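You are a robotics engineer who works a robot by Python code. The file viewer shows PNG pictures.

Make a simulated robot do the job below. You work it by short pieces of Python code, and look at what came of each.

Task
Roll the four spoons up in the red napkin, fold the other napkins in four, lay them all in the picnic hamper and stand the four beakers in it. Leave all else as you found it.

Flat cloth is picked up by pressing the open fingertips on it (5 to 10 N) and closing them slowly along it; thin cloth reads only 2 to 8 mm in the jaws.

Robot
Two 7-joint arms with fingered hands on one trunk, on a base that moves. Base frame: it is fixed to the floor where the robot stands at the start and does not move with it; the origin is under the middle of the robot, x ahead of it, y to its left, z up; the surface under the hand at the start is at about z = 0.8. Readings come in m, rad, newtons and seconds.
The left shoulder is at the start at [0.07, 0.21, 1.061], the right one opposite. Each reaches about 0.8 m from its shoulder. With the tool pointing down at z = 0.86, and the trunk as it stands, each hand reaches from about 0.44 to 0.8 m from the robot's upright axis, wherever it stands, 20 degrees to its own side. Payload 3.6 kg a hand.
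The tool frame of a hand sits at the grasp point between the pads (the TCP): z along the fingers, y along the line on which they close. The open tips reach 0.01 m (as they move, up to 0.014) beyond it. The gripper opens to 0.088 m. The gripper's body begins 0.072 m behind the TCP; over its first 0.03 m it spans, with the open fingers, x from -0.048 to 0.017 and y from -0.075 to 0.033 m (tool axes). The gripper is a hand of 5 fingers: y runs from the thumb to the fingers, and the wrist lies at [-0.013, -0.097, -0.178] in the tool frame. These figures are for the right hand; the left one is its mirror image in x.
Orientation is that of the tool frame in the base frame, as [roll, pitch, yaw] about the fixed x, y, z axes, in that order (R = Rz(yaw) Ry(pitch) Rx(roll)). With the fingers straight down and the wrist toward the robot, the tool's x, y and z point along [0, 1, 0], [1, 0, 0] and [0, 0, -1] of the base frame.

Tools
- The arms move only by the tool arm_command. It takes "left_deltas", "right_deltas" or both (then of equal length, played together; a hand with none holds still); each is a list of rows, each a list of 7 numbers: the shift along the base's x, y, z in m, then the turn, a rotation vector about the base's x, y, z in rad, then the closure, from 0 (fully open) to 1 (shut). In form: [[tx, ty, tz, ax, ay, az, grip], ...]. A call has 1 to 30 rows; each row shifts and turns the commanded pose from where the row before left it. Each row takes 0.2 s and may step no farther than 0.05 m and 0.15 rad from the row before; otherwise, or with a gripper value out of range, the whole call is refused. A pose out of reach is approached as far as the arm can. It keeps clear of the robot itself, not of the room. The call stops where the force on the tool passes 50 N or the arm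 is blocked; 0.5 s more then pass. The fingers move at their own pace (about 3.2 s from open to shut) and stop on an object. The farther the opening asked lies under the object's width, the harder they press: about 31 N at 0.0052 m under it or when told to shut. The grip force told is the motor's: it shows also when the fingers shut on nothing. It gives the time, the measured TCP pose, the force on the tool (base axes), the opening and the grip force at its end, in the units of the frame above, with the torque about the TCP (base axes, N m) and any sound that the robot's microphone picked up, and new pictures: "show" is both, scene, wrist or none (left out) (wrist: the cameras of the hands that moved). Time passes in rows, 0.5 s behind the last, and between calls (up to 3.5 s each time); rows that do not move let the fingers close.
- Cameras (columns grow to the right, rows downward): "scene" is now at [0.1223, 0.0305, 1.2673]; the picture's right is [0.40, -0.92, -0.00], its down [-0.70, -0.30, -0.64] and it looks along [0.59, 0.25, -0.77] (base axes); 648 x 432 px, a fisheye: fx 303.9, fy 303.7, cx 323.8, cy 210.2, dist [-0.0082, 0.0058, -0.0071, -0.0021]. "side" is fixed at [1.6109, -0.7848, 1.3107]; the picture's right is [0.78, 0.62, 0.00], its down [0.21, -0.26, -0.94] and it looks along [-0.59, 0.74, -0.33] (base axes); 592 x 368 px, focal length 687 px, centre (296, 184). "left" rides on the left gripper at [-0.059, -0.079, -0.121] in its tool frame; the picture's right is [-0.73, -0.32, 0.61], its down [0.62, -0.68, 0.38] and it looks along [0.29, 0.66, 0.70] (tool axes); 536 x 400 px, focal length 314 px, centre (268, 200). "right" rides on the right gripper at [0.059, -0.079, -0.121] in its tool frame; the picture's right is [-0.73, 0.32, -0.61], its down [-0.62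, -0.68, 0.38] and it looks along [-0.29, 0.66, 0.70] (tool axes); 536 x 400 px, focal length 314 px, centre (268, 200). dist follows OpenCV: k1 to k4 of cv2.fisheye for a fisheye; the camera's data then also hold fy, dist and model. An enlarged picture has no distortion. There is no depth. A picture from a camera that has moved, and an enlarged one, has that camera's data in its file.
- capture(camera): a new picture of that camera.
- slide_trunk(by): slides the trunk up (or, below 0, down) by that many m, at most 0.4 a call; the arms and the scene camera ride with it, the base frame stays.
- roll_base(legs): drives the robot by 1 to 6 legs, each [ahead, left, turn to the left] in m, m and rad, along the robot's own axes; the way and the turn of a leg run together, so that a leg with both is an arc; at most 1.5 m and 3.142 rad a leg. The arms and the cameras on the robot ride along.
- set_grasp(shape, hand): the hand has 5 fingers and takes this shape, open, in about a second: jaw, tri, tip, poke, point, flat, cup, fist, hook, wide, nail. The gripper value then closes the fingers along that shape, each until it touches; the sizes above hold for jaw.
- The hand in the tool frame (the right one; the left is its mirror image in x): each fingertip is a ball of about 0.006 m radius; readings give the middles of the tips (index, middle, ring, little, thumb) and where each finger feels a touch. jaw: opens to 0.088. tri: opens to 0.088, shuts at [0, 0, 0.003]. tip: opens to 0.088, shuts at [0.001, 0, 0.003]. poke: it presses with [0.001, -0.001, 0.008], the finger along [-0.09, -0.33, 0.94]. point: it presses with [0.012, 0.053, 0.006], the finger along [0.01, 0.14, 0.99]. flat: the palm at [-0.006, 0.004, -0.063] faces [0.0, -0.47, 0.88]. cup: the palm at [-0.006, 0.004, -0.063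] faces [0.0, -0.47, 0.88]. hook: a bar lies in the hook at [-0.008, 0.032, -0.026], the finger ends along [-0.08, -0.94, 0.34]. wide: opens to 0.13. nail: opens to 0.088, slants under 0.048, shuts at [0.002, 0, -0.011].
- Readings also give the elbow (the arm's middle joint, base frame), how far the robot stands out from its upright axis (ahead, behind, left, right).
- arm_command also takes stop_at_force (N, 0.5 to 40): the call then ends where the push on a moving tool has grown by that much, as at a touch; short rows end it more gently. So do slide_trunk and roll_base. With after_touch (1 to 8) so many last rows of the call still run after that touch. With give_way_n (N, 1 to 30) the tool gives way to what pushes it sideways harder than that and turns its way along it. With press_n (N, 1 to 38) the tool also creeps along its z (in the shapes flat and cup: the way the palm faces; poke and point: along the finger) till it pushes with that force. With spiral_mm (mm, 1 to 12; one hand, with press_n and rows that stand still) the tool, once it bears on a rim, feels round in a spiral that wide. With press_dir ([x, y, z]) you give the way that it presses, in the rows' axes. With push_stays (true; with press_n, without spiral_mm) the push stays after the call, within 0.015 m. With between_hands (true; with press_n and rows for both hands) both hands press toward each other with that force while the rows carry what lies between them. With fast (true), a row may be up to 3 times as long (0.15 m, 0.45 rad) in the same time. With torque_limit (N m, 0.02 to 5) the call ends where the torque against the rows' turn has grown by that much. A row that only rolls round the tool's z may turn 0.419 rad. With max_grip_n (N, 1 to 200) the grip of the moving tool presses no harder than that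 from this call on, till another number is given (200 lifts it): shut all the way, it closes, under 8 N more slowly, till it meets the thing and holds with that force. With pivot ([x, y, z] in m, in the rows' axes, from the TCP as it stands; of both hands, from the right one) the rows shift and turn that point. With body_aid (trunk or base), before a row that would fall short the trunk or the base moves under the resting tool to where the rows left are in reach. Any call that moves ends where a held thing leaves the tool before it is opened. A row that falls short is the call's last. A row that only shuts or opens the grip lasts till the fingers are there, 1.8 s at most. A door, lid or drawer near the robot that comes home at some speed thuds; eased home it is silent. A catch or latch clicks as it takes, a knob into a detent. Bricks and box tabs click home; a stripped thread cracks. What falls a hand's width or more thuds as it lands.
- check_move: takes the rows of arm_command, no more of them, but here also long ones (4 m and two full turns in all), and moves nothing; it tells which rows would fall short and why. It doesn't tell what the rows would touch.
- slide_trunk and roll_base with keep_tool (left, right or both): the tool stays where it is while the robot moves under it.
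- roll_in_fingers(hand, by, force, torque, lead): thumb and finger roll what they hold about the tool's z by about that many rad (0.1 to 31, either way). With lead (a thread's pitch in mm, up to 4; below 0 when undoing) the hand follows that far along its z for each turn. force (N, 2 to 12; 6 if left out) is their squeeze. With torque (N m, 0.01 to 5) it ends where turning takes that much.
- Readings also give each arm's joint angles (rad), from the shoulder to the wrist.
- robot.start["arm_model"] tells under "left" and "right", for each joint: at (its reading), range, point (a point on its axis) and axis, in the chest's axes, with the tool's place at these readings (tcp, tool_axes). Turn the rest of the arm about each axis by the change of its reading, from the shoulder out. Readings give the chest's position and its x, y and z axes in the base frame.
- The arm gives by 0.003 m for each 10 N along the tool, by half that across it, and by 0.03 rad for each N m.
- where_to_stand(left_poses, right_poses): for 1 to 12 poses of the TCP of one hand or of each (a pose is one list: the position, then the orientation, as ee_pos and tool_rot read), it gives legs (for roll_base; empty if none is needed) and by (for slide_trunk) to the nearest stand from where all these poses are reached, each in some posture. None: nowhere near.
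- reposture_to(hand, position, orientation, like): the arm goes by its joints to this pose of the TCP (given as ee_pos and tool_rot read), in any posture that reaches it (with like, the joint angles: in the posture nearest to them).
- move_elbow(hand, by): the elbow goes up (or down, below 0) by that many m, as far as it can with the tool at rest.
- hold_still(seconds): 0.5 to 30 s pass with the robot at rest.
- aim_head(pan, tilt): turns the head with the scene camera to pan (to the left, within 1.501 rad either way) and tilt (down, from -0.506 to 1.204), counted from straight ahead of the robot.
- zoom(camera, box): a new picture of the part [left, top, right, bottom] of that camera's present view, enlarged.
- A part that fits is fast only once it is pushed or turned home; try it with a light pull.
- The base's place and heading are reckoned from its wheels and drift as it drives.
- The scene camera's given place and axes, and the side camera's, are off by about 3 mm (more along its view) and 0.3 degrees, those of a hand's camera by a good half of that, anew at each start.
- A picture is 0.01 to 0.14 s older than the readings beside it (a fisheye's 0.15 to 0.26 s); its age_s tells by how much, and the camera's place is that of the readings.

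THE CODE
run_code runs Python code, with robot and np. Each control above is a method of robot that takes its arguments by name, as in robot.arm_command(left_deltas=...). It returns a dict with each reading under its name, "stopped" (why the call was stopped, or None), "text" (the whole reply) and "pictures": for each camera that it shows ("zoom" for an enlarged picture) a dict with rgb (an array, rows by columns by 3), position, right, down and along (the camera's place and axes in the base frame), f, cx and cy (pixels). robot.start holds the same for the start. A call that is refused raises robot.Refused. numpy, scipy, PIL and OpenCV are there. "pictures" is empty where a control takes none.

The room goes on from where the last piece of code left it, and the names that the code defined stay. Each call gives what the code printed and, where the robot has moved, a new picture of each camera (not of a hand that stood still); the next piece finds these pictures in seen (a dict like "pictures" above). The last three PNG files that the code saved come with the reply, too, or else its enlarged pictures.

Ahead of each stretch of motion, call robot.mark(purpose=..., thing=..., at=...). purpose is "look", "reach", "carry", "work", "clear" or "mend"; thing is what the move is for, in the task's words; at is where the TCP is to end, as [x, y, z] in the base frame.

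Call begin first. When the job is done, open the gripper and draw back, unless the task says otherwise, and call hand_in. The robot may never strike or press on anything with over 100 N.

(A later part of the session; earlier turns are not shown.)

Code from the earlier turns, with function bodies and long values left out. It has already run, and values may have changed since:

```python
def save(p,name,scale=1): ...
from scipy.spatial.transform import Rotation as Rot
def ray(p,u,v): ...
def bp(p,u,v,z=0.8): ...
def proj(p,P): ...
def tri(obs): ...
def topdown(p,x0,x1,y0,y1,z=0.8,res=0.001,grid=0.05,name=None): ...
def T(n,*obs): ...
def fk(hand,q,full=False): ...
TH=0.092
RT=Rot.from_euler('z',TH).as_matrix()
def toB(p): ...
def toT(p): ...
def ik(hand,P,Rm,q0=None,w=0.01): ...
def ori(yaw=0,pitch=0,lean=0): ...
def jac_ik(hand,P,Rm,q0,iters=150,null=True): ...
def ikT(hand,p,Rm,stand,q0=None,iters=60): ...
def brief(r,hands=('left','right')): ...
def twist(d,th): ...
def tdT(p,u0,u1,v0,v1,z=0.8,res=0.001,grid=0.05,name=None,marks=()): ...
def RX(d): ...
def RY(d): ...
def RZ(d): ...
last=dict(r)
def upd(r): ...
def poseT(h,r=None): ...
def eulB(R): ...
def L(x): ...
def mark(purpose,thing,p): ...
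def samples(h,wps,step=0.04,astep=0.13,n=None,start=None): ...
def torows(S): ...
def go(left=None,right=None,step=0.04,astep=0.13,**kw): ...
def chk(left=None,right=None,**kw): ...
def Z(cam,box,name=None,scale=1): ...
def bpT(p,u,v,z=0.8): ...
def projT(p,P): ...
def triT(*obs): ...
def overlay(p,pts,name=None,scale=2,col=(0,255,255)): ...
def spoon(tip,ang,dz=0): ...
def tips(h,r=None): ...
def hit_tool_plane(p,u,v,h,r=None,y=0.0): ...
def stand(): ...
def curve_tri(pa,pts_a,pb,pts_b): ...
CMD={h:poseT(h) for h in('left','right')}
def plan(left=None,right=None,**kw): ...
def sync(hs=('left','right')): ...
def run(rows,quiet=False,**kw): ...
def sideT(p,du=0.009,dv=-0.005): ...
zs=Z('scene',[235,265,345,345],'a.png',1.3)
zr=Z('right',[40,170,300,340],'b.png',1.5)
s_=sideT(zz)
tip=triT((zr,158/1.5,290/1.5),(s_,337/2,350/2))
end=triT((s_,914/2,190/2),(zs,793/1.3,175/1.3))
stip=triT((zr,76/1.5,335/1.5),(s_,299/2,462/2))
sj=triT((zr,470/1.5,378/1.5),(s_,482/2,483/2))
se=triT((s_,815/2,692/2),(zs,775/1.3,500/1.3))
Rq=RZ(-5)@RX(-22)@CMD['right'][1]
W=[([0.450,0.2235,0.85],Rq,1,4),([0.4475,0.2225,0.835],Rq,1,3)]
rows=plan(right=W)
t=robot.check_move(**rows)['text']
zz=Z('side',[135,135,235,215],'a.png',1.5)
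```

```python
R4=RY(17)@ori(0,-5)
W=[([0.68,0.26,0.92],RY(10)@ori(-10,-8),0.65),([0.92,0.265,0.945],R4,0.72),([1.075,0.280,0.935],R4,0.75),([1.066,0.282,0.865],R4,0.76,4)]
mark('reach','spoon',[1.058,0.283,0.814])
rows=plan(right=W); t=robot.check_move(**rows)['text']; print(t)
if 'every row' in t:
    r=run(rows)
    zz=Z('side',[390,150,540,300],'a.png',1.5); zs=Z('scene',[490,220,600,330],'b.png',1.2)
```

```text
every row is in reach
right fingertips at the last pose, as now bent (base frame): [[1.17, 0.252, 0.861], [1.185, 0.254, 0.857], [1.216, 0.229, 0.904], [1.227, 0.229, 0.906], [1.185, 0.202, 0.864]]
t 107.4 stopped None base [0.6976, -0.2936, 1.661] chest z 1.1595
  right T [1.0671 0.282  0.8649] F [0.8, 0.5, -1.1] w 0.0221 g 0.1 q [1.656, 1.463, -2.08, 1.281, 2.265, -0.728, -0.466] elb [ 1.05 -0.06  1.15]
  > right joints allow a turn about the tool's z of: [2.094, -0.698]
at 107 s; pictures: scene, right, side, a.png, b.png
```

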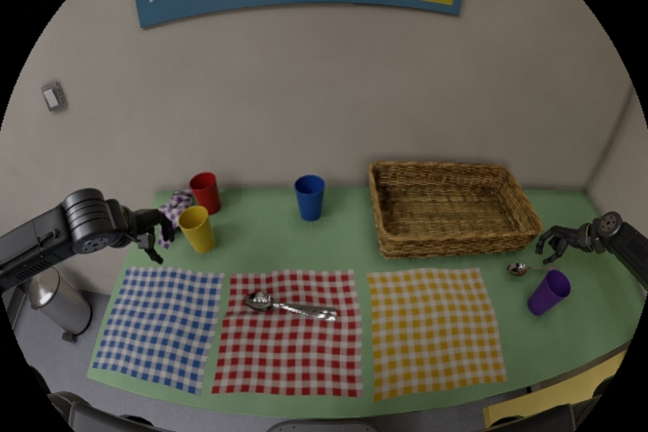

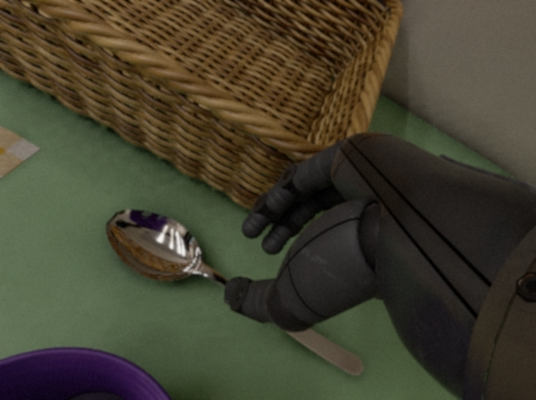

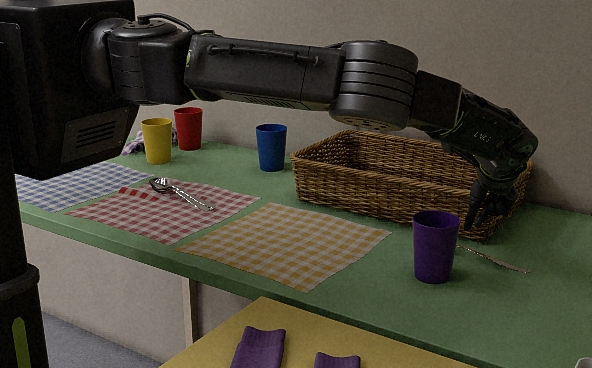

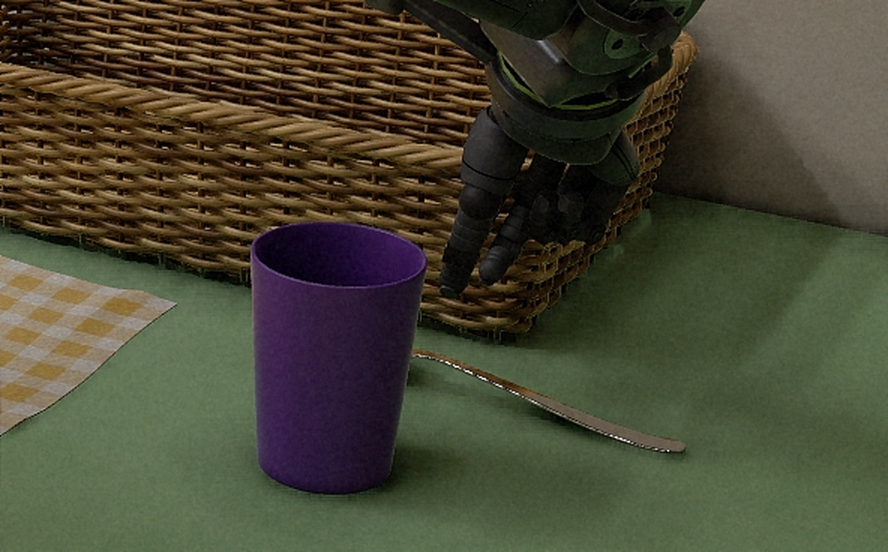

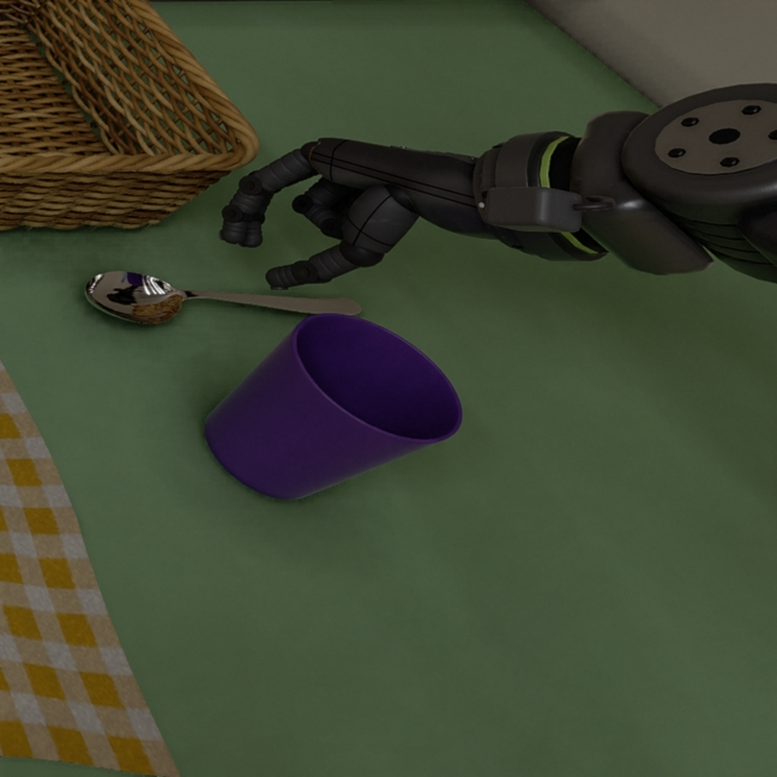

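```python
pp,R=poseT('right'); o=toT(zs['position'])
for uv in [(245,177),(325,140),(470,157),(510,140),(575,135),(385,262),(420,218),(485,240),(540,262),(600,265),(700,275)]:
    d=RT.T@ray(zs,uv[0]/1.2,uv[1]/1.2); n=R[:,0]; X=o+d*((pp+0.0*n-o)@n)/(d@n); print(uv,(R.T@(X-pp))[1:],end='; ')
j=bpT(seen['right'],198,266,0.818); print('\n',j,bpT(seen['right'],360,371,0.805),bpT(seen['right'],110,218,0.814))
tg=np.array([j[0]+0.0115,j[1],0.8145])
mark('reach','spoon',tg)
r=go(right=[(tg,R4,0.76,5),(None,None,1.0,1),(None,None,1.0,3)],max_grip_n=5); print(r['right_fingertips'])
mark('carry','spoon',[0.448,0.223,0.84])
r=go(right=[(tg+[0.006,0,0.03],None,1,5)]); print(r['right_fingertips'])
zs=Z('scene',[490,220,600,330],'b.png',1.2)
```

```text
(245, 177) [ 0.044  -0.0246]; (325, 140) [ 0.0312 -0.073 ]; (470, 157) [-0.0232 -0.1154]; (510, 140) [-0.0275 -0.1332]; (575, 135) [-0.0424 -0.1521]; (385, 262) [-0.0432 -0.0484]; (420, 218) [-0.0344 -0.0771]; (485, 240) [-0.0606 -0.0904]; (540, 262) [-0.0819 -0.0995]; (600, 265) [-0.0957 -0.1154]; (700, 275) [-0.1178 -0.1374]; 
 [1.0429 0.2823 0.818 ] [1.1679 0.279  0.805 ] [0.9827 0.2829 0.814 ]
t 111.0 stopped None base [0.6976, -0.2936, 1.661] chest z 1.1595
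  right T [1.055  0.2822 0.8148] F [0.6, 0.1, -0.6] w 0.0 g 3.2 q [1.491, 1.395, -2.079, 1.248, 2.429, -0.595, -0.595] elb [ 1.04 -0.04  1.14]
  > right_touch: [[0.0068, 0.0013, -0.0021], -, -, -, -]
  > right joints allow a turn about the tool's z of: [0.175, -0.698]
[[0.0074, 0.0037, 0.0028], [-0.0073, 0.0035, 0.0031], [-0.022, -0.005, -0.0508], [-0.0311, -0.006, -0.0561], [0.0006, -0.0055, 0.0022]]
t 112.5 stopped None base [0.6976, -0.2936, 1.661] chest z 1.1595
  right T [1.0609 0.2826 0.8447] F [0.2, -0.1, -2.0] w 0.0 g 4.1 q [1.569, 1.438, -2.054, 1.276, 2.314, -0.672, -0.503] elb [ 1.05 -0.05  1.15]
  > right joints allow a turn about the tool's z of: [2.094, -0.698]
[[0.0067, 0.0034, 0.0033], [-0.0081, 0.0022, 0.0032], [-0.0205, -0.0032, -0.0527], [-0.031, -0.0059, -0.057], [-0.0001, -0.0037, 0.0013]]
at 113 s; pictures: scene, right, side, b.png
```

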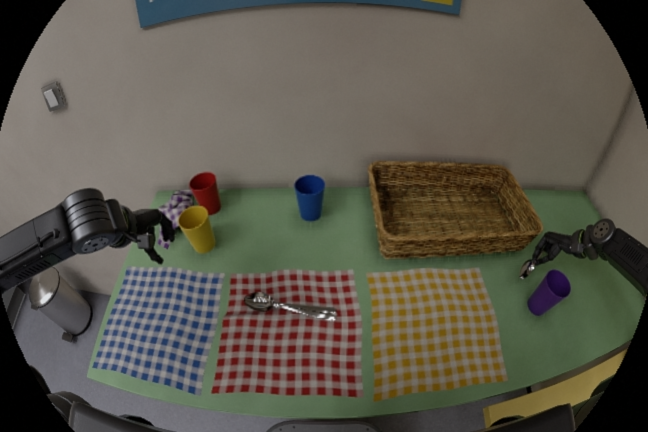

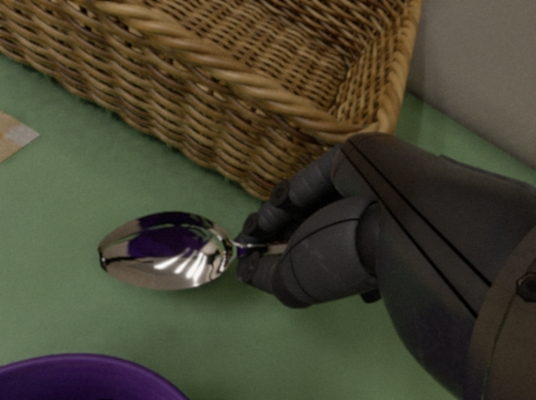

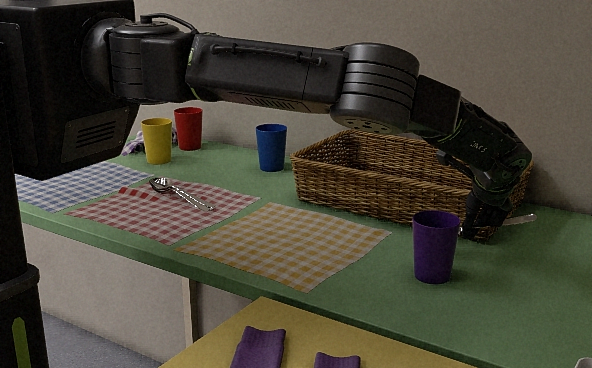

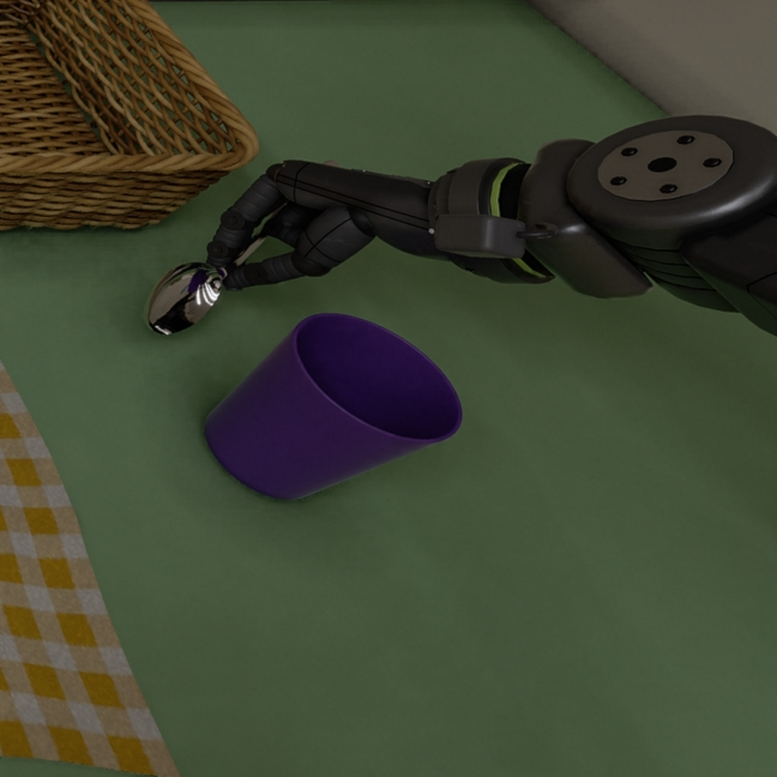

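```python
W=[([1.06,0.275,0.885],RZ(-24)@RY(16)@ori(0,-5),1,5),([0.90,0.26,0.885],RZ(-25)@RY(14)@ori(0,-6),1,6),([0.72,0.26,0.88],RZ(-26)@RY(12)@ori(0,-8),1,7),([0.56,0.24,0.875],RX(-10)@RZ(-32)@RY(8)@ori(0,-3),1,6),([0.449,0.2235,0.868],Rq,1,6)]
rows=plan(right=W); t=robot.check_move(**rows)['text']; print(t)
if 'every row' in t:
    r=run(rows)
    zz=Z('side',[135,135,235,215],'a.png',2); zr=Z('right',[40,170,300,340],'b.png',1.5); zs=Z('scene',[235,265,345,345],'c.png',1.3)
```

```text
every row is in reach
right fingertips at the last pose, as now bent (base frame): [[0.569, 0.118, 0.864], [0.581, 0.109, 0.865], [0.596, 0.117, 0.92], [0.604, 0.111, 0.925], [0.571, 0.109, 0.868]]
t 119.9 stopped None base [0.6976, -0.2936, 1.661] chest z 1.1614
  right T [0.4493 0.2234 0.8681] F [0.6, 0.8, -1.2] w 0.0 g 4.8 q [1.679, -0.049, -1.969, 1.614, 1.506, -1.396, 2.311] elb [0.7  0.19 1.18]
  > right_touch: [[0.0056, -0.0001, -0.0033], -, -, -, -]
  > right joints allow a turn about the tool's z of: [0.698, -1.571]
at 120 s; pictures: scene, right, side, a.png, b.png, c.png
```

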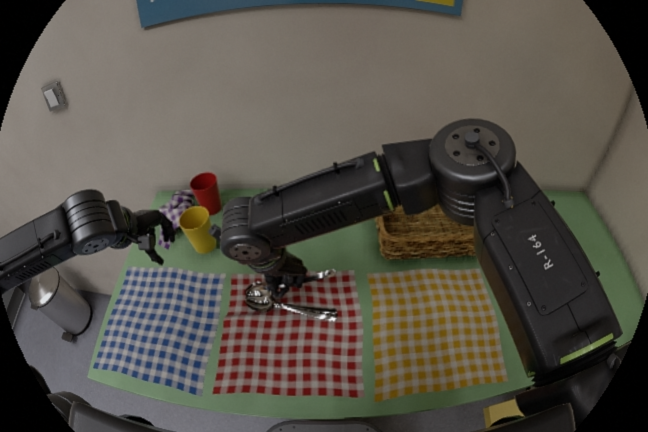

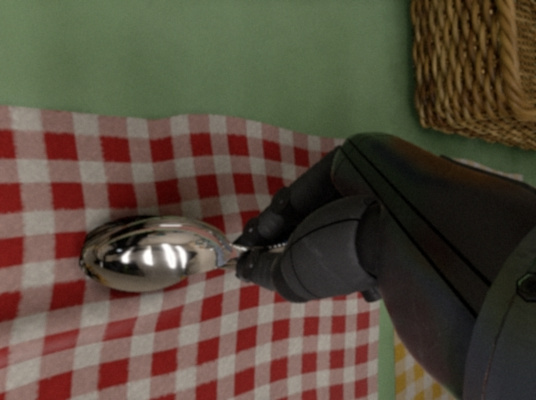

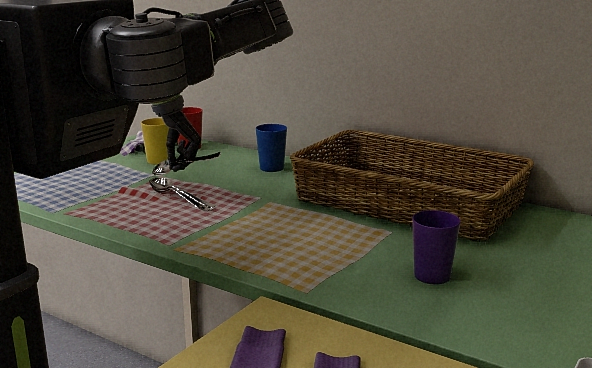

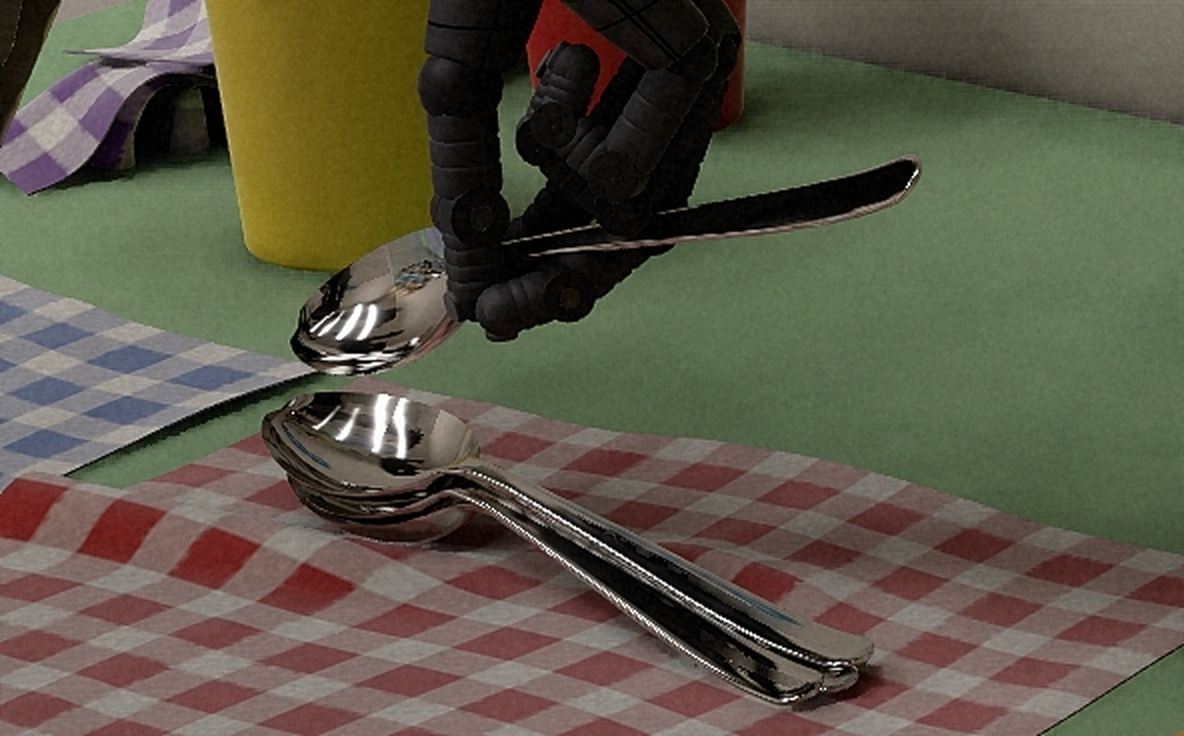

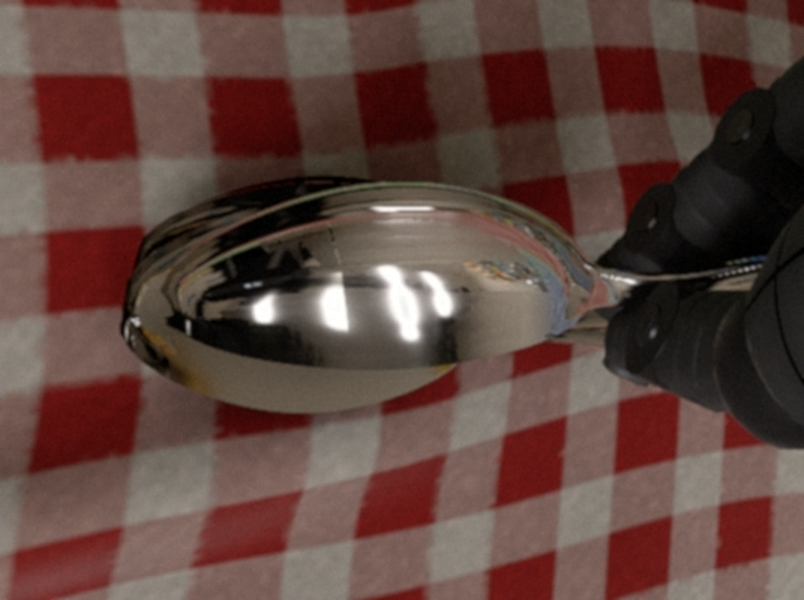

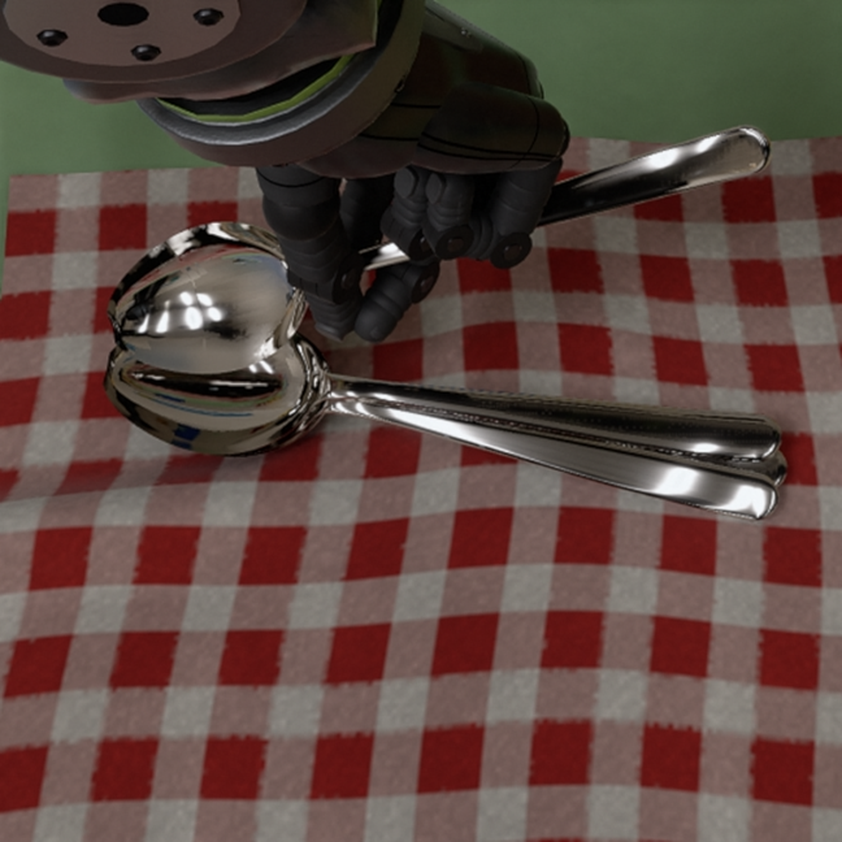

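```python
s_=sideT(zz)
tip=triT((zr,168/1.5,295/1.5),(s_,291/2,343/2),(zs,110/1.3,325/1.3))[0]; end=triT((s_,918/2,172/2),(zs,768/1.3,150/1.3))[0]
stip=triT((zr,124/1.5,330/1.5),(s_,262/2,428/2),(zs,105/1.3,378/1.3))[0]; sj=triT((zs,330/1.3,385/1.3),(s_,475/2,462/2))[0]
print(tip,end,stip,sj)
bc=tip+(end-tip)/np.linalg.norm(end-tip)*0.032; sb=(stip+sj)/2; d=sb-bc; print(bc,sb,d)
p=CMD['right'][0]+[d[0]+0.001,d[1],0]; p[2]=0.8405; print(p)
r=go(right=[(p,Rq,1,5),(None,None,0.86,3),(None,None,0.74,2)])
mark('clear','spoon',[0.50,0.25,0.90])
r=go(right=[(p+[0,0.003,0.001],None,0.58,3),(p+[0,0.006,0.015],None,0.55,2),([0.50,0.25,0.90],RZ(-15)@RY(8)@ori(0,-12),0.55,3),([0.62,0.26,0.93],ori(0,-5),0.55)])
zz=Z('side',[135,135,235,215],'a.png',1.5)
zs=Z('scene',[205,262,375,402]); tdT(zs,0.29,0.65,0.0,0.34,z=0.803,res=0.0004,grid=0.02,name='b.png');
```

```text
[0.3795 0.2282 0.8434] [0.5576 0.2425 0.9102] [0.3746 0.2218 0.8236] [0.4396 0.2207 0.827 ]
[0.4094 0.2306 0.8546] [0.4071 0.2213 0.8253] [-0.0023 -0.0093 -0.0294]
[0.4477 0.2142 0.8405]
t 123.1 stopped None base [0.6976, -0.2936, 1.661] chest z 1.1598
  right T [0.4486 0.2148 0.841 ] F [0.6, 0.8, -0.5] w 0.0232 g 0.0 q [1.6, -0.052, -1.972, 1.611, 1.431, -1.403, 2.342] elb [0.7  0.19 1.16]
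  > right joints allow a turn about the tool's z of: [0.698, -1.571]
t 126.4 stopped None base [0.6976, -0.2936, 1.661] chest z 1.1606
  right T [0.6207 0.26   0.9303] F [-0.4, 0.2, -0.2] w 0.0394 g 0.0 q [2.005, 0.552, -2.199, 2.222, 1.019, -1.112, 1.838] elb [0.89 0.14 1.26]
  > right joints allow a turn about the tool's z of: [1.745, -0.873]
at 126 s; pictures: scene, right, side, a.png, b.png
```

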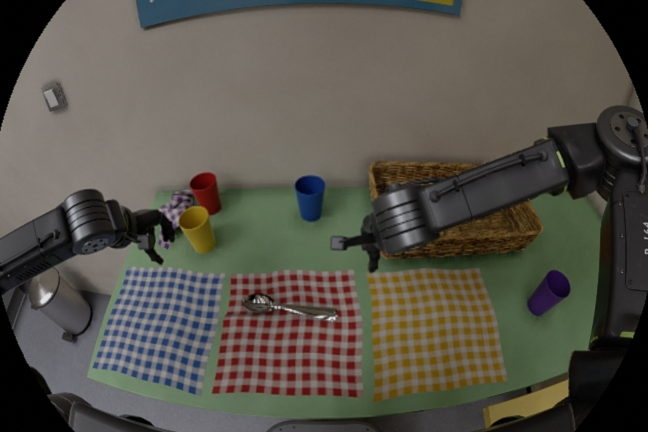

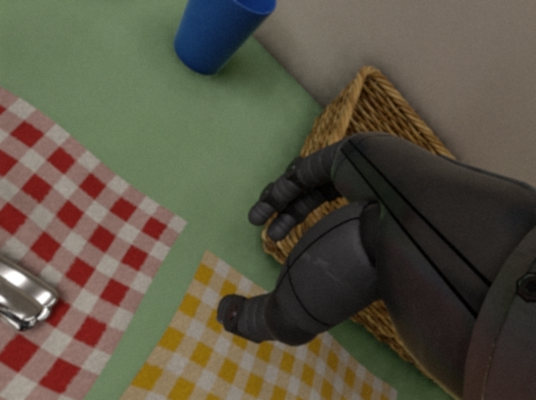

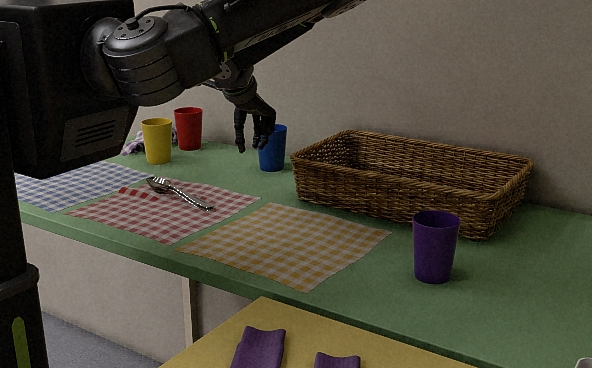

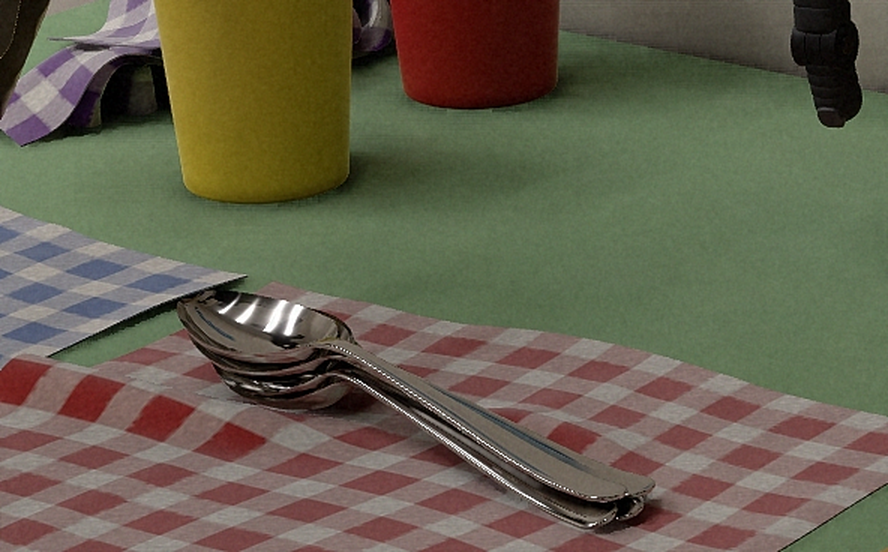

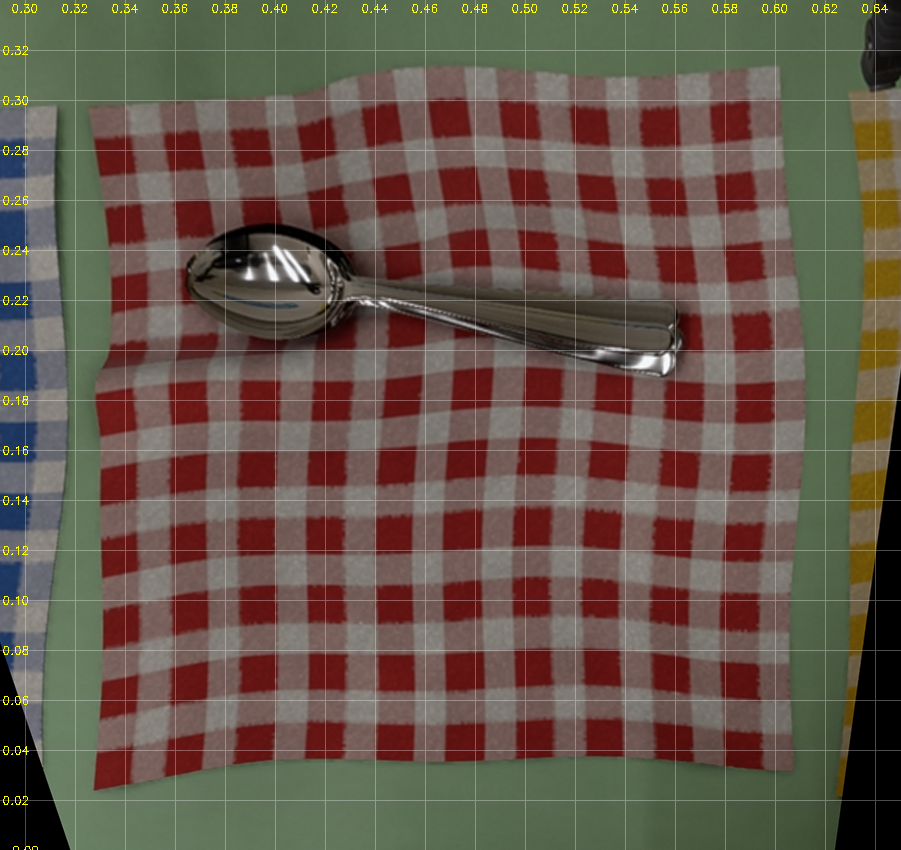

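```python
poses=[([0.57,0.28,0.81],ori(0,0)),([0.57,0.045,0.81],ori(0,0)),([0.57,0.15,0.93],ori(0,-10)),([0.57,0.31,0.82],ori(0,-35)),([0.55,0.2,0.83],ori(0,-65)),([0.55,0.2,0.82],ori(0,25)),([0.47,0.1,0.81],ori(0,0)),([0.58,0.05,0.81],ori(45,0))]
for zc in (1.16,1.22,1.28):
  for vr in (-0.27,-0.32,-0.37):
    out=[]
    for p,R in poses:
        q,ep,er,mg,el=ikT('right',p,R,(0.47,vr,0,zc)); out.append(str(mg) if ep<0.002 and er<0.02 else 'X')
    print(zc,vr,out)
```

```text
1.16 -0.27 ['0.36', 'X', '0.24', '0.29', '0.01', '0.27', '0.12', '0.07']
1.16 -0.32 ['0.43', '0.04', '0.35', 'X', 'X', '0.18', '0.18', '0.21']
1.16 -0.37 ['0.5', '0.14', '0.38', 'X', 'X', '0.23', '0.25', '0.38']
1.22 -0.27 ['0.39', '0.19', '0.29', '0.32', '0.0', '0.32', '0.07', '0.23']
1.22 -0.32 ['0.48', '0.02', '0.34', 'X', 'X', '0.31', '0.15', '0.36']
1.22 -0.37 ['0.58', '0.13', '0.38', 'X', 'X', '0.36', '0.22', '0.52']
1.28 -0.27 ['0.47', '0.1', '0.27', '0.16', 'X', '0.39', '0.05', '0.42']
1.28 -0.32 ['0.59', '0.1', '0.34', 'X', 'X', '0.42', '0.11', '0.55']
1.28 -0.37 ['0.62', '0.19', '0.39', 'X', 'X', '0.49', '0.22', '0.7']
at 126 s; pictures: none, as the robot has not moved
```

```python
for st in [(0.47,-0.29,0,1.22),(0.47,-0.29,0,1.16),(0.47,-0.33,0,1.2)]:
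  print(st)
  for yaw in (60,75,90):
    out=[]
    for p,t in [([0.565,0.29,0.81],0),([0.55,0.23,0.87],15),([0.55,0.17,0.825],30),([0.565,0.05,0.81],0),([0.55,0.17,0.93],-10),([0.55,0.30,0.82],-20),([0.55,0.30,0.82],0)]:
        q,ep,er,mg,el=ikT('right',p,RX(t)@ori(yaw),st); out.append(str(mg) if ep<0.002 and er<0.02 else 'X')
    print(yaw,out)
```

```text
(0.47, -0.29, 0, 1.22)
60 ['0.8', '0.71', '0.53', '0.34', '0.61', '0.36', '0.77']
75 ['0.62', '0.79', '0.56', '0.41', '0.57', 'X', '0.6']
90 ['0.42', '0.79', '0.6', '0.49', '0.47', 'X', '0.4']
(0.47, -0.29, 0, 1.16)
60 ['0.73', '0.6', '0.37', '0.19', '0.55', '0.37', '0.71']
75 ['0.58', '0.69', '0.41', '0.27', '0.51', '0.14', '0.57']
90 ['0.42', '0.71', '0.46', '0.35', '0.42', 'X', '0.4']
(0.47, -0.33, 0, 1.2)
60 ['0.7', '0.84', '0.61', '0.41', '0.58', 'X', '0.68']
75 ['0.5', '0.87', '0.65', '0.49', '0.51', 'X', '0.47']
90 ['0.16', '0.71', '0.7', '0.58', '0.4', 'X', 'X']
at 126 s; pictures: none, as the robot has not moved
```

```python
def drive_to(u,v,hd=0.0,**kw):
    x,y,h=last['robot x, y, heading']; t=toB([u,v,0])-[x,y,0]; d=Rot.from_euler('z',-h).apply(t)
    dth=(TH+np.pi/2+np.radians(hd))-h
    if abs(dth)<0.012: dth=0.0
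    r=upd(robot.roll_base(legs=[twist(d,dth)],**kw)); sync(); brief(r); print('stand',np.round(stand(),3)); return r
mark('reach','red napkin',[0.36,0.28,0.81])
r=upd(robot.slide_trunk(by=0.05))
r=drive_to(0.47,-0.29)
r=go(left=[([0.30,0.24,0.92],ori(-55),0.55),([0.36,0.275,0.85],ori(-85),0.55)],right=[([0.58,0.25,0.92],ori(55),0.55),([0.568,0.29,0.85],ori(88),0.55)])
zs=Z('scene',[230,200,430,390],'b.png',1.3); tdT(zs,0.29,0.65,0.0,0.34,z=0.803,res=0.0004,grid=0.02,name='a.png',marks=np.r_[tips('left')[[0,1,4]],tips('right')[[0,1,4]]]);
```

```text
t 129.8 stopped None base [0.6412, -0.3932, 1.667] chest z 1.2109
  left T [0.1729 0.1519 1.0096] F [1.8, 0.0, -0.1] w 0.0386 g 0.0 q [2.025, 1.449, -2.133, 2.339, 0.979, -1.073, 1.052] elb [-0.04 -0.16  1.22]
  right T [0.5541 0.1617 0.9799] F [-0.3, 0.3, -0.2] w 0.0394 g 0.0 q [2.005, 0.55, -2.201, 2.22, 1.021, -1.112, 1.84] elb [0.82 0.04 1.31]
stand [ 0.469 -0.283  0.241  1.211]
t 133.8 stopped None base [0.6412, -0.3932, 1.667] chest z 1.2105
  left T [0.3602 0.2743 0.8503] F [0.5, 2.0, 2.6] w 0.0386 g 0.0 q [1.323, 0.576, -1.759, 1.216, 2.119, -0.819, -1.166] elb [0.11 0.05 1.14]
  right T [0.5674 0.2893 0.8508] F [0.2, -0.1, -0.1] w 0.0394 g 0.1 q [1.302, 0.497, -1.71, 1.086, 2.128, -0.906, -1.241] elb [0.8  0.06 1.13]
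  > left joints allow a turn about the tool's z of: [0.698, -0.349]
  > right joints allow a turn about the tool's z of: [0.524, -0.524]
at 134 s; pictures: scene, right, left, side, b.png, a.png
```

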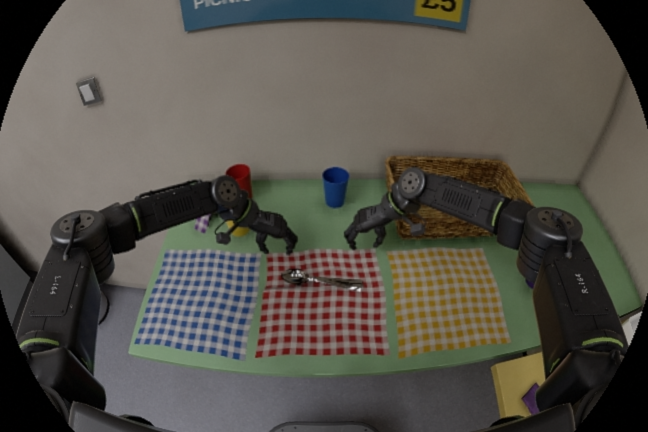

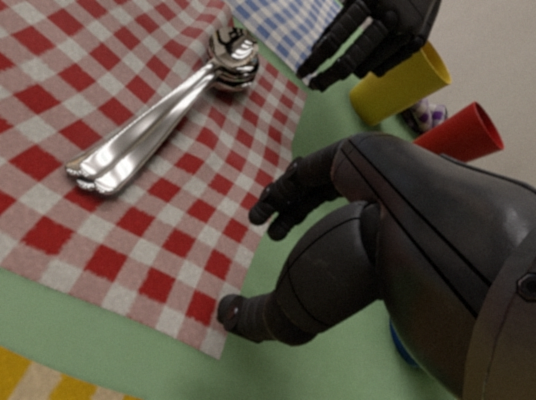

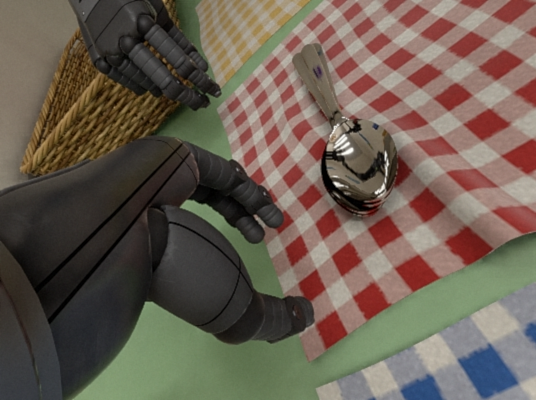

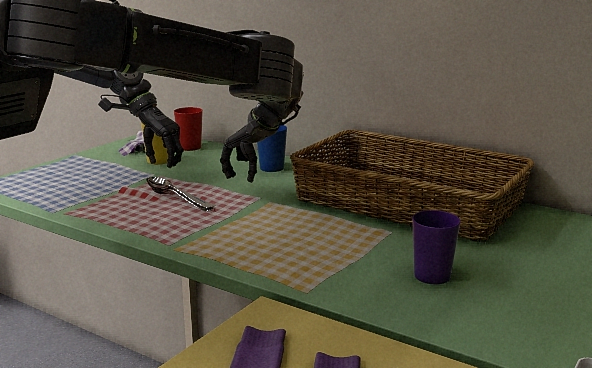

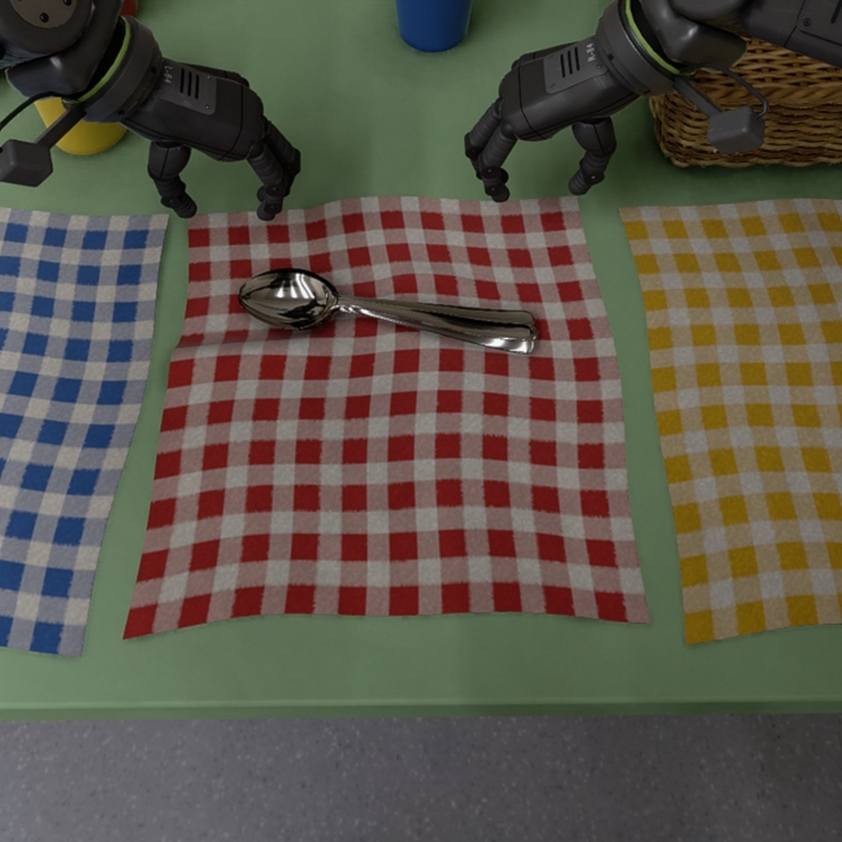

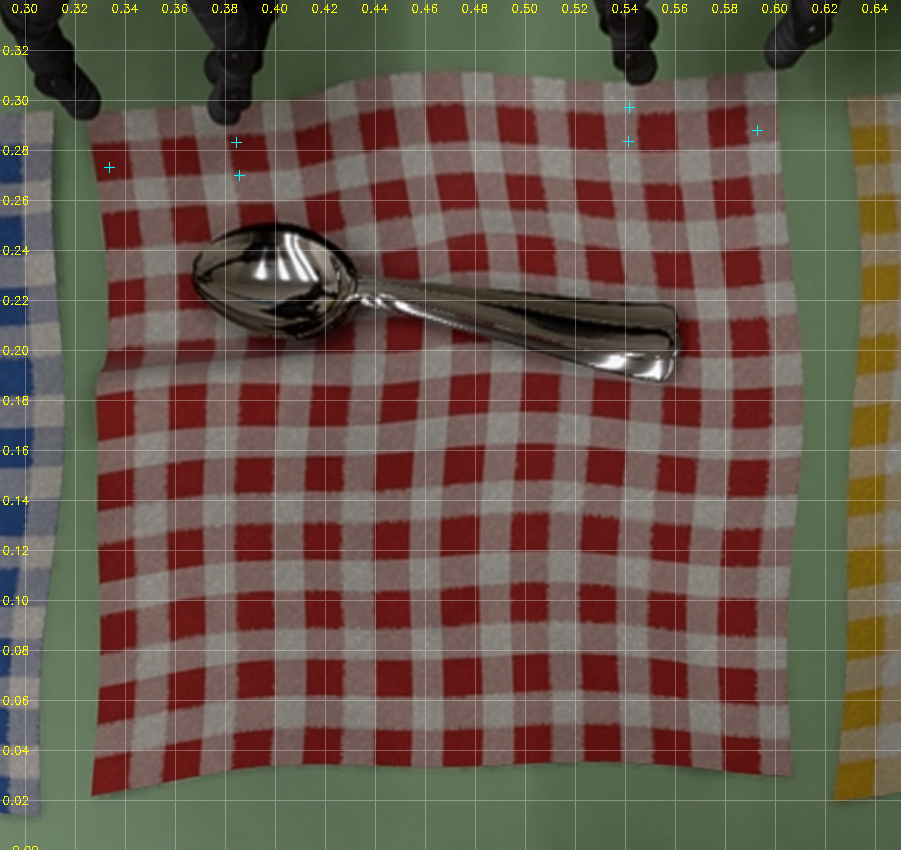

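```python
r=go(left=[([0.362,0.2805,0.8135],ori(-87),0.55,3)],right=[([0.564,0.290,0.8135],ori(89),0.55,3)])
r=run({'left_deltas':[[0,0,0,0,0,0,0.55]]*5,'right_deltas':[[0,0,0,0,0,0,0.55]]*5},press_n=6)
print(tips('left')[[0,1,4]],tips('right')[[0,1,4]])
```

```text
t 135.7 stopped None base [0.6412, -0.3932, 1.667] chest z 1.2117
  left T [0.3625 0.2795 0.8142] F [1.1, 1.6, 3.3] w 0.0386 g 0.0 q [1.236, 0.496, -1.723, 1.056, 2.136, -0.85, -1.29] elb [0.14 0.05 1.11]
  right T [0.5631 0.289  0.8141] F [-0.2, 0.0, -0.1] w 0.0394 g 0.2 q [1.232, 0.429, -1.709, 0.958, 2.159, -0.897, -1.346] elb [0.78 0.06 1.11]
  > left joints allow a turn about the tool's z of: [0.524, -0.524]
  > right joints allow a turn about the tool's z of: [0.524, -0.349]
t 137.2 stopped None base [0.6412, -0.3932, 1.667] chest z 1.2117
  left T [0.3618 0.2785 0.8122] F [1.1, 1.5, 3.1] w 0.0386 g 0.1 q [1.229, 0.492, -1.721, 1.047, 2.136, -0.85, -1.297] elb [0.14 0.05 1.11]
  right T [0.5627 0.2894 0.8097] F [-0.7, -0.3, 7.7] w 0.0392 g 0.0 q [1.218, 0.417, -1.698, 0.929, 2.161, -0.902, -1.365] elb [0.78 0.06 1.11]
  > left joints allow a turn about the tool's z of: [0.524, -0.524]
  > right joints allow a turn about the tool's z of: [0.524, -0.349]
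[[0.387  0.2733 0.8093]
 [0.3862 0.2868 0.8091]
 [0.3352 0.2784 0.809 ]] [[0.5378 0.2826 0.8062]
 [0.5368 0.2968 0.8065]
 [0.5884 0.2889 0.8066]]
at 137 s; pictures: scene, right, left, side
```

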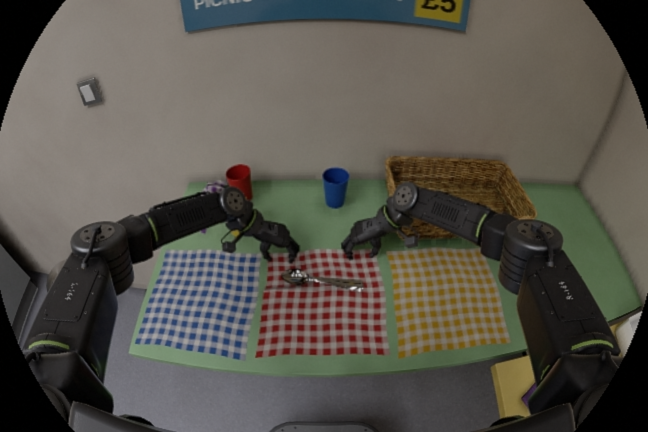

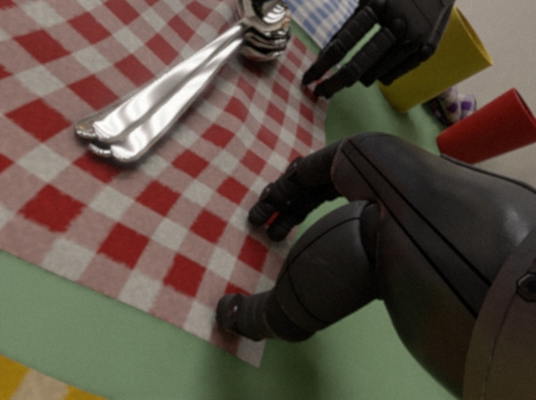

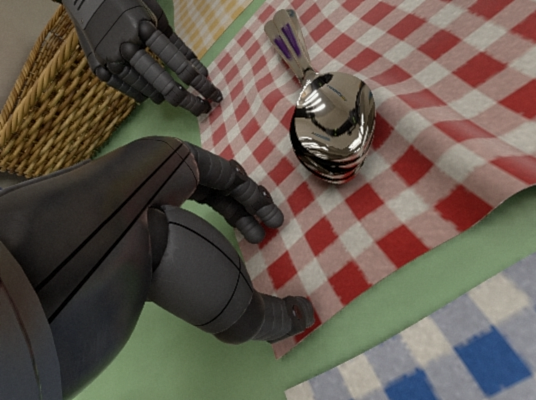

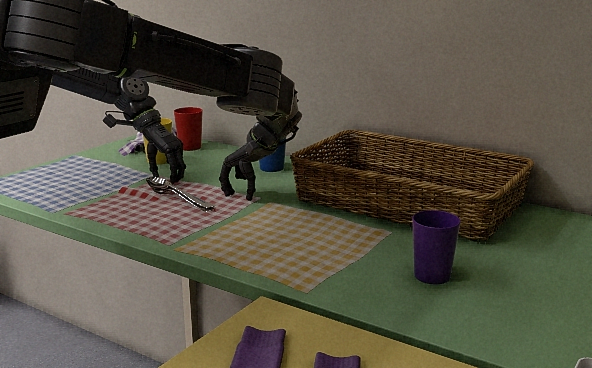

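```python
r=run({'left_deltas':[[0,0,-0.0022,0,0,0,0.55]]*2+[[0,0,0,0,0,0,0.55]],'right_deltas':[[0,0,0,0,0,0,0.55]]*3})
print(r['text'])
```

```text
t 138.0 stopped None base [0.6412, -0.3932, 1.667] chest z 1.2118
  left T [0.3621 0.2782 0.8103] F [0.6, 1.6, 9.0] w 0.0392 g 0.0 q [1.223, 0.487, -1.717, 1.038, 2.135, -0.85, -1.3] elb [0.14 0.05 1.11]
  right T [0.5628 0.2892 0.8098] F [-1.0, 0.3, 7.0] w 0.0392 g 0.2 q [1.216, 0.415, -1.698, 0.927, 2.161, -0.902, -1.367] elb [0.78 0.06 1.11]
  > left joints allow a turn about the tool's z of: [0.524, -0.524]
  > right joints allow a turn about the tool's z of: [0.524, -0.349]
time_s: 138.0
left_ee_pos: [0.481, 0.1593, 0.8103]
left_tool_rot: [-3.14, 0.0, 1.719]
left_contact_force: [0.6, 1.6, 9.0]
left_moment: [-0.16, 0.43, -0.06]
left_gripper_width: 0.0392
left_grasp_force: 0.0
left_shape: tri
left_fingertips: [[-0.0066, 0.0249, 0.0029], [0.0069, 0.0248, 0.003], [0.0213, -0.0068, -0.0462], [0.0308, -0.0069, -0.0517], [0.0001, -0.0268, 0.0033]]
left_joint angles: [1.223, 0.487, -1.717, 1.038, 2.135, -0.85, -1.3]
left_elbow: [0.281, -0.09, 1.111]
right_ee_pos: [0.6798, 0.1887, 0.8098]
right_tool_rot: [-3.142, 0.0, -1.499]
right_contact_force: [-1.0, 0.3, 7.0]
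right_moment: [-0.01, -0.01, 0.01]
right_gripper_width: 0.0392
right_grasp_force: 0.2
right_shape: tri
right_fingertips: [[0.0066, 0.0258, 0.0023], [-0.0073, 0.0246, 0.0029], [-0.0212, -0.0056, -0.0476], [-0.0315, -0.007, -0.0515], [0.0, -0.0257, 0.0031]]
right_joint angles: [1.216, 0.415, -1.698, 0.927, 2.161, -0.902, -1.367]
right_elbow: [0.914, -0.024, 1.107]
left joints allow a turn about the tool's z of: [0.524, -0.524]
right joints allow a turn about the tool's z of: [0.524, -0.349]
trunk travel left (down, up): [-0.747, 0.193]
robot x, y, heading: [0.6412, -0.3932, 1.667]
stands out: [0.63, 0.27, 0.4, 0.38]
chest position: [0.6387, -0.3913, 1.2118]
chest axes: [[-0.0934, 0.9956, -0.002], [-0.9956, -0.0934, -0.0003], [-0.0005, 0.0019, 1.0]]
head pan, tilt: [0.0, 0.799]
at 138 s; pictures: scene, side
```

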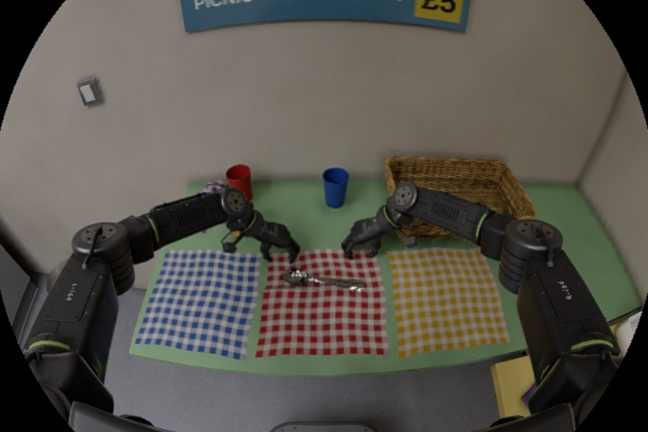

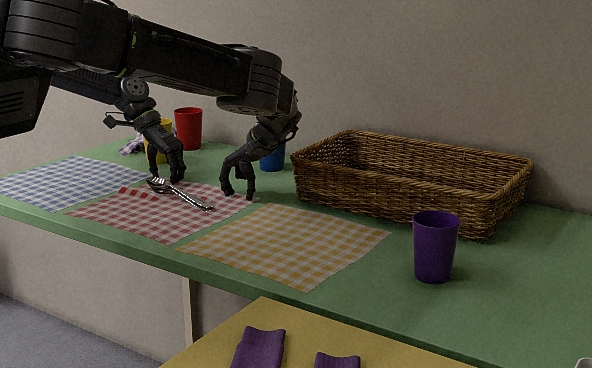

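```python
CMD['right']=(np.array([0.5635,0.2895,0.8077]),CMD['right'][1])
def pinch_rows(h,g0,fix=1.0,n=None,hold=2):
    """fix=+1: fingers stay, -1: thumb stays, 0: both move"""
    n=n or int(round((1-g0)/0.05)); y=CMD[h][1][:,1].copy(); y[2]=0; y/=np.linalg.norm(y)
    d=RT@y*fix*(1-g0)*0.044/n
    return [L(np.r_[d,0,0,0,g0+(1-g0)*(i+1)/n]) for i in range(n)]+[[0,0,0,0,0,0,1.0]]*hold
mark('work','red napkin',[0.38,0.28,0.81])
r=run({'left_deltas':pinch_rows('left',0.55),'right_deltas':pinch_rows('right',0.55)},max_grip_n=20)
print(r['left_fingertips'],r['right_fingertips'])
zs=Z('scene',[245,215,405,315],'a.png',1.5)
```

```text
t 139.8 stopped stopped in row 4 (left hand): the held thing left the tool; the commanded pose is now the measured one base [0.6412, -0.3932, 1.667] chest z 1.2116
  left T [0.3699 0.2792 0.8109] F [0.1, 1.4, 8.5] w 0.0197 g 0.0 q [1.223, 0.473, -1.712, 1.037, 2.129, -0.848, -1.288] elb [0.14 0.05 1.11]
  right T [0.5553 0.2886 0.8103] F [1.1, 0.4, 3.8] w 0.0208 g 0.1 q [1.218, 0.405, -1.698, 0.932, 2.152, -0.897, -1.346] elb [0.77 0.06 1.11]
  > left joints allow a turn about the tool's z of: [0.524, -0.524]
  > right joints allow a turn about the tool's z of: [0.524, -0.349]
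  > stopped in row 4 (left hand): the held thing left the tool; the commanded pose is now the measured one
[[-0.0067, 0.018, 0.0041], [0.0072, 0.0189, 0.0044], [0.0213, -0.0068, -0.0462], [0.03, -0.006, -0.0532], [-0.0008, -0.0184, 0.0026]] [[0.0084, 0.0172, 0.0044], [-0.0074, 0.0169, 0.0029], [-0.0199, -0.0067, -0.0474], [-0.0297, -0.0067, -0.0524], [0.0005, -0.0182, 0.0033]]
at 140 s; pictures: scene, right, left, side, a.png
```

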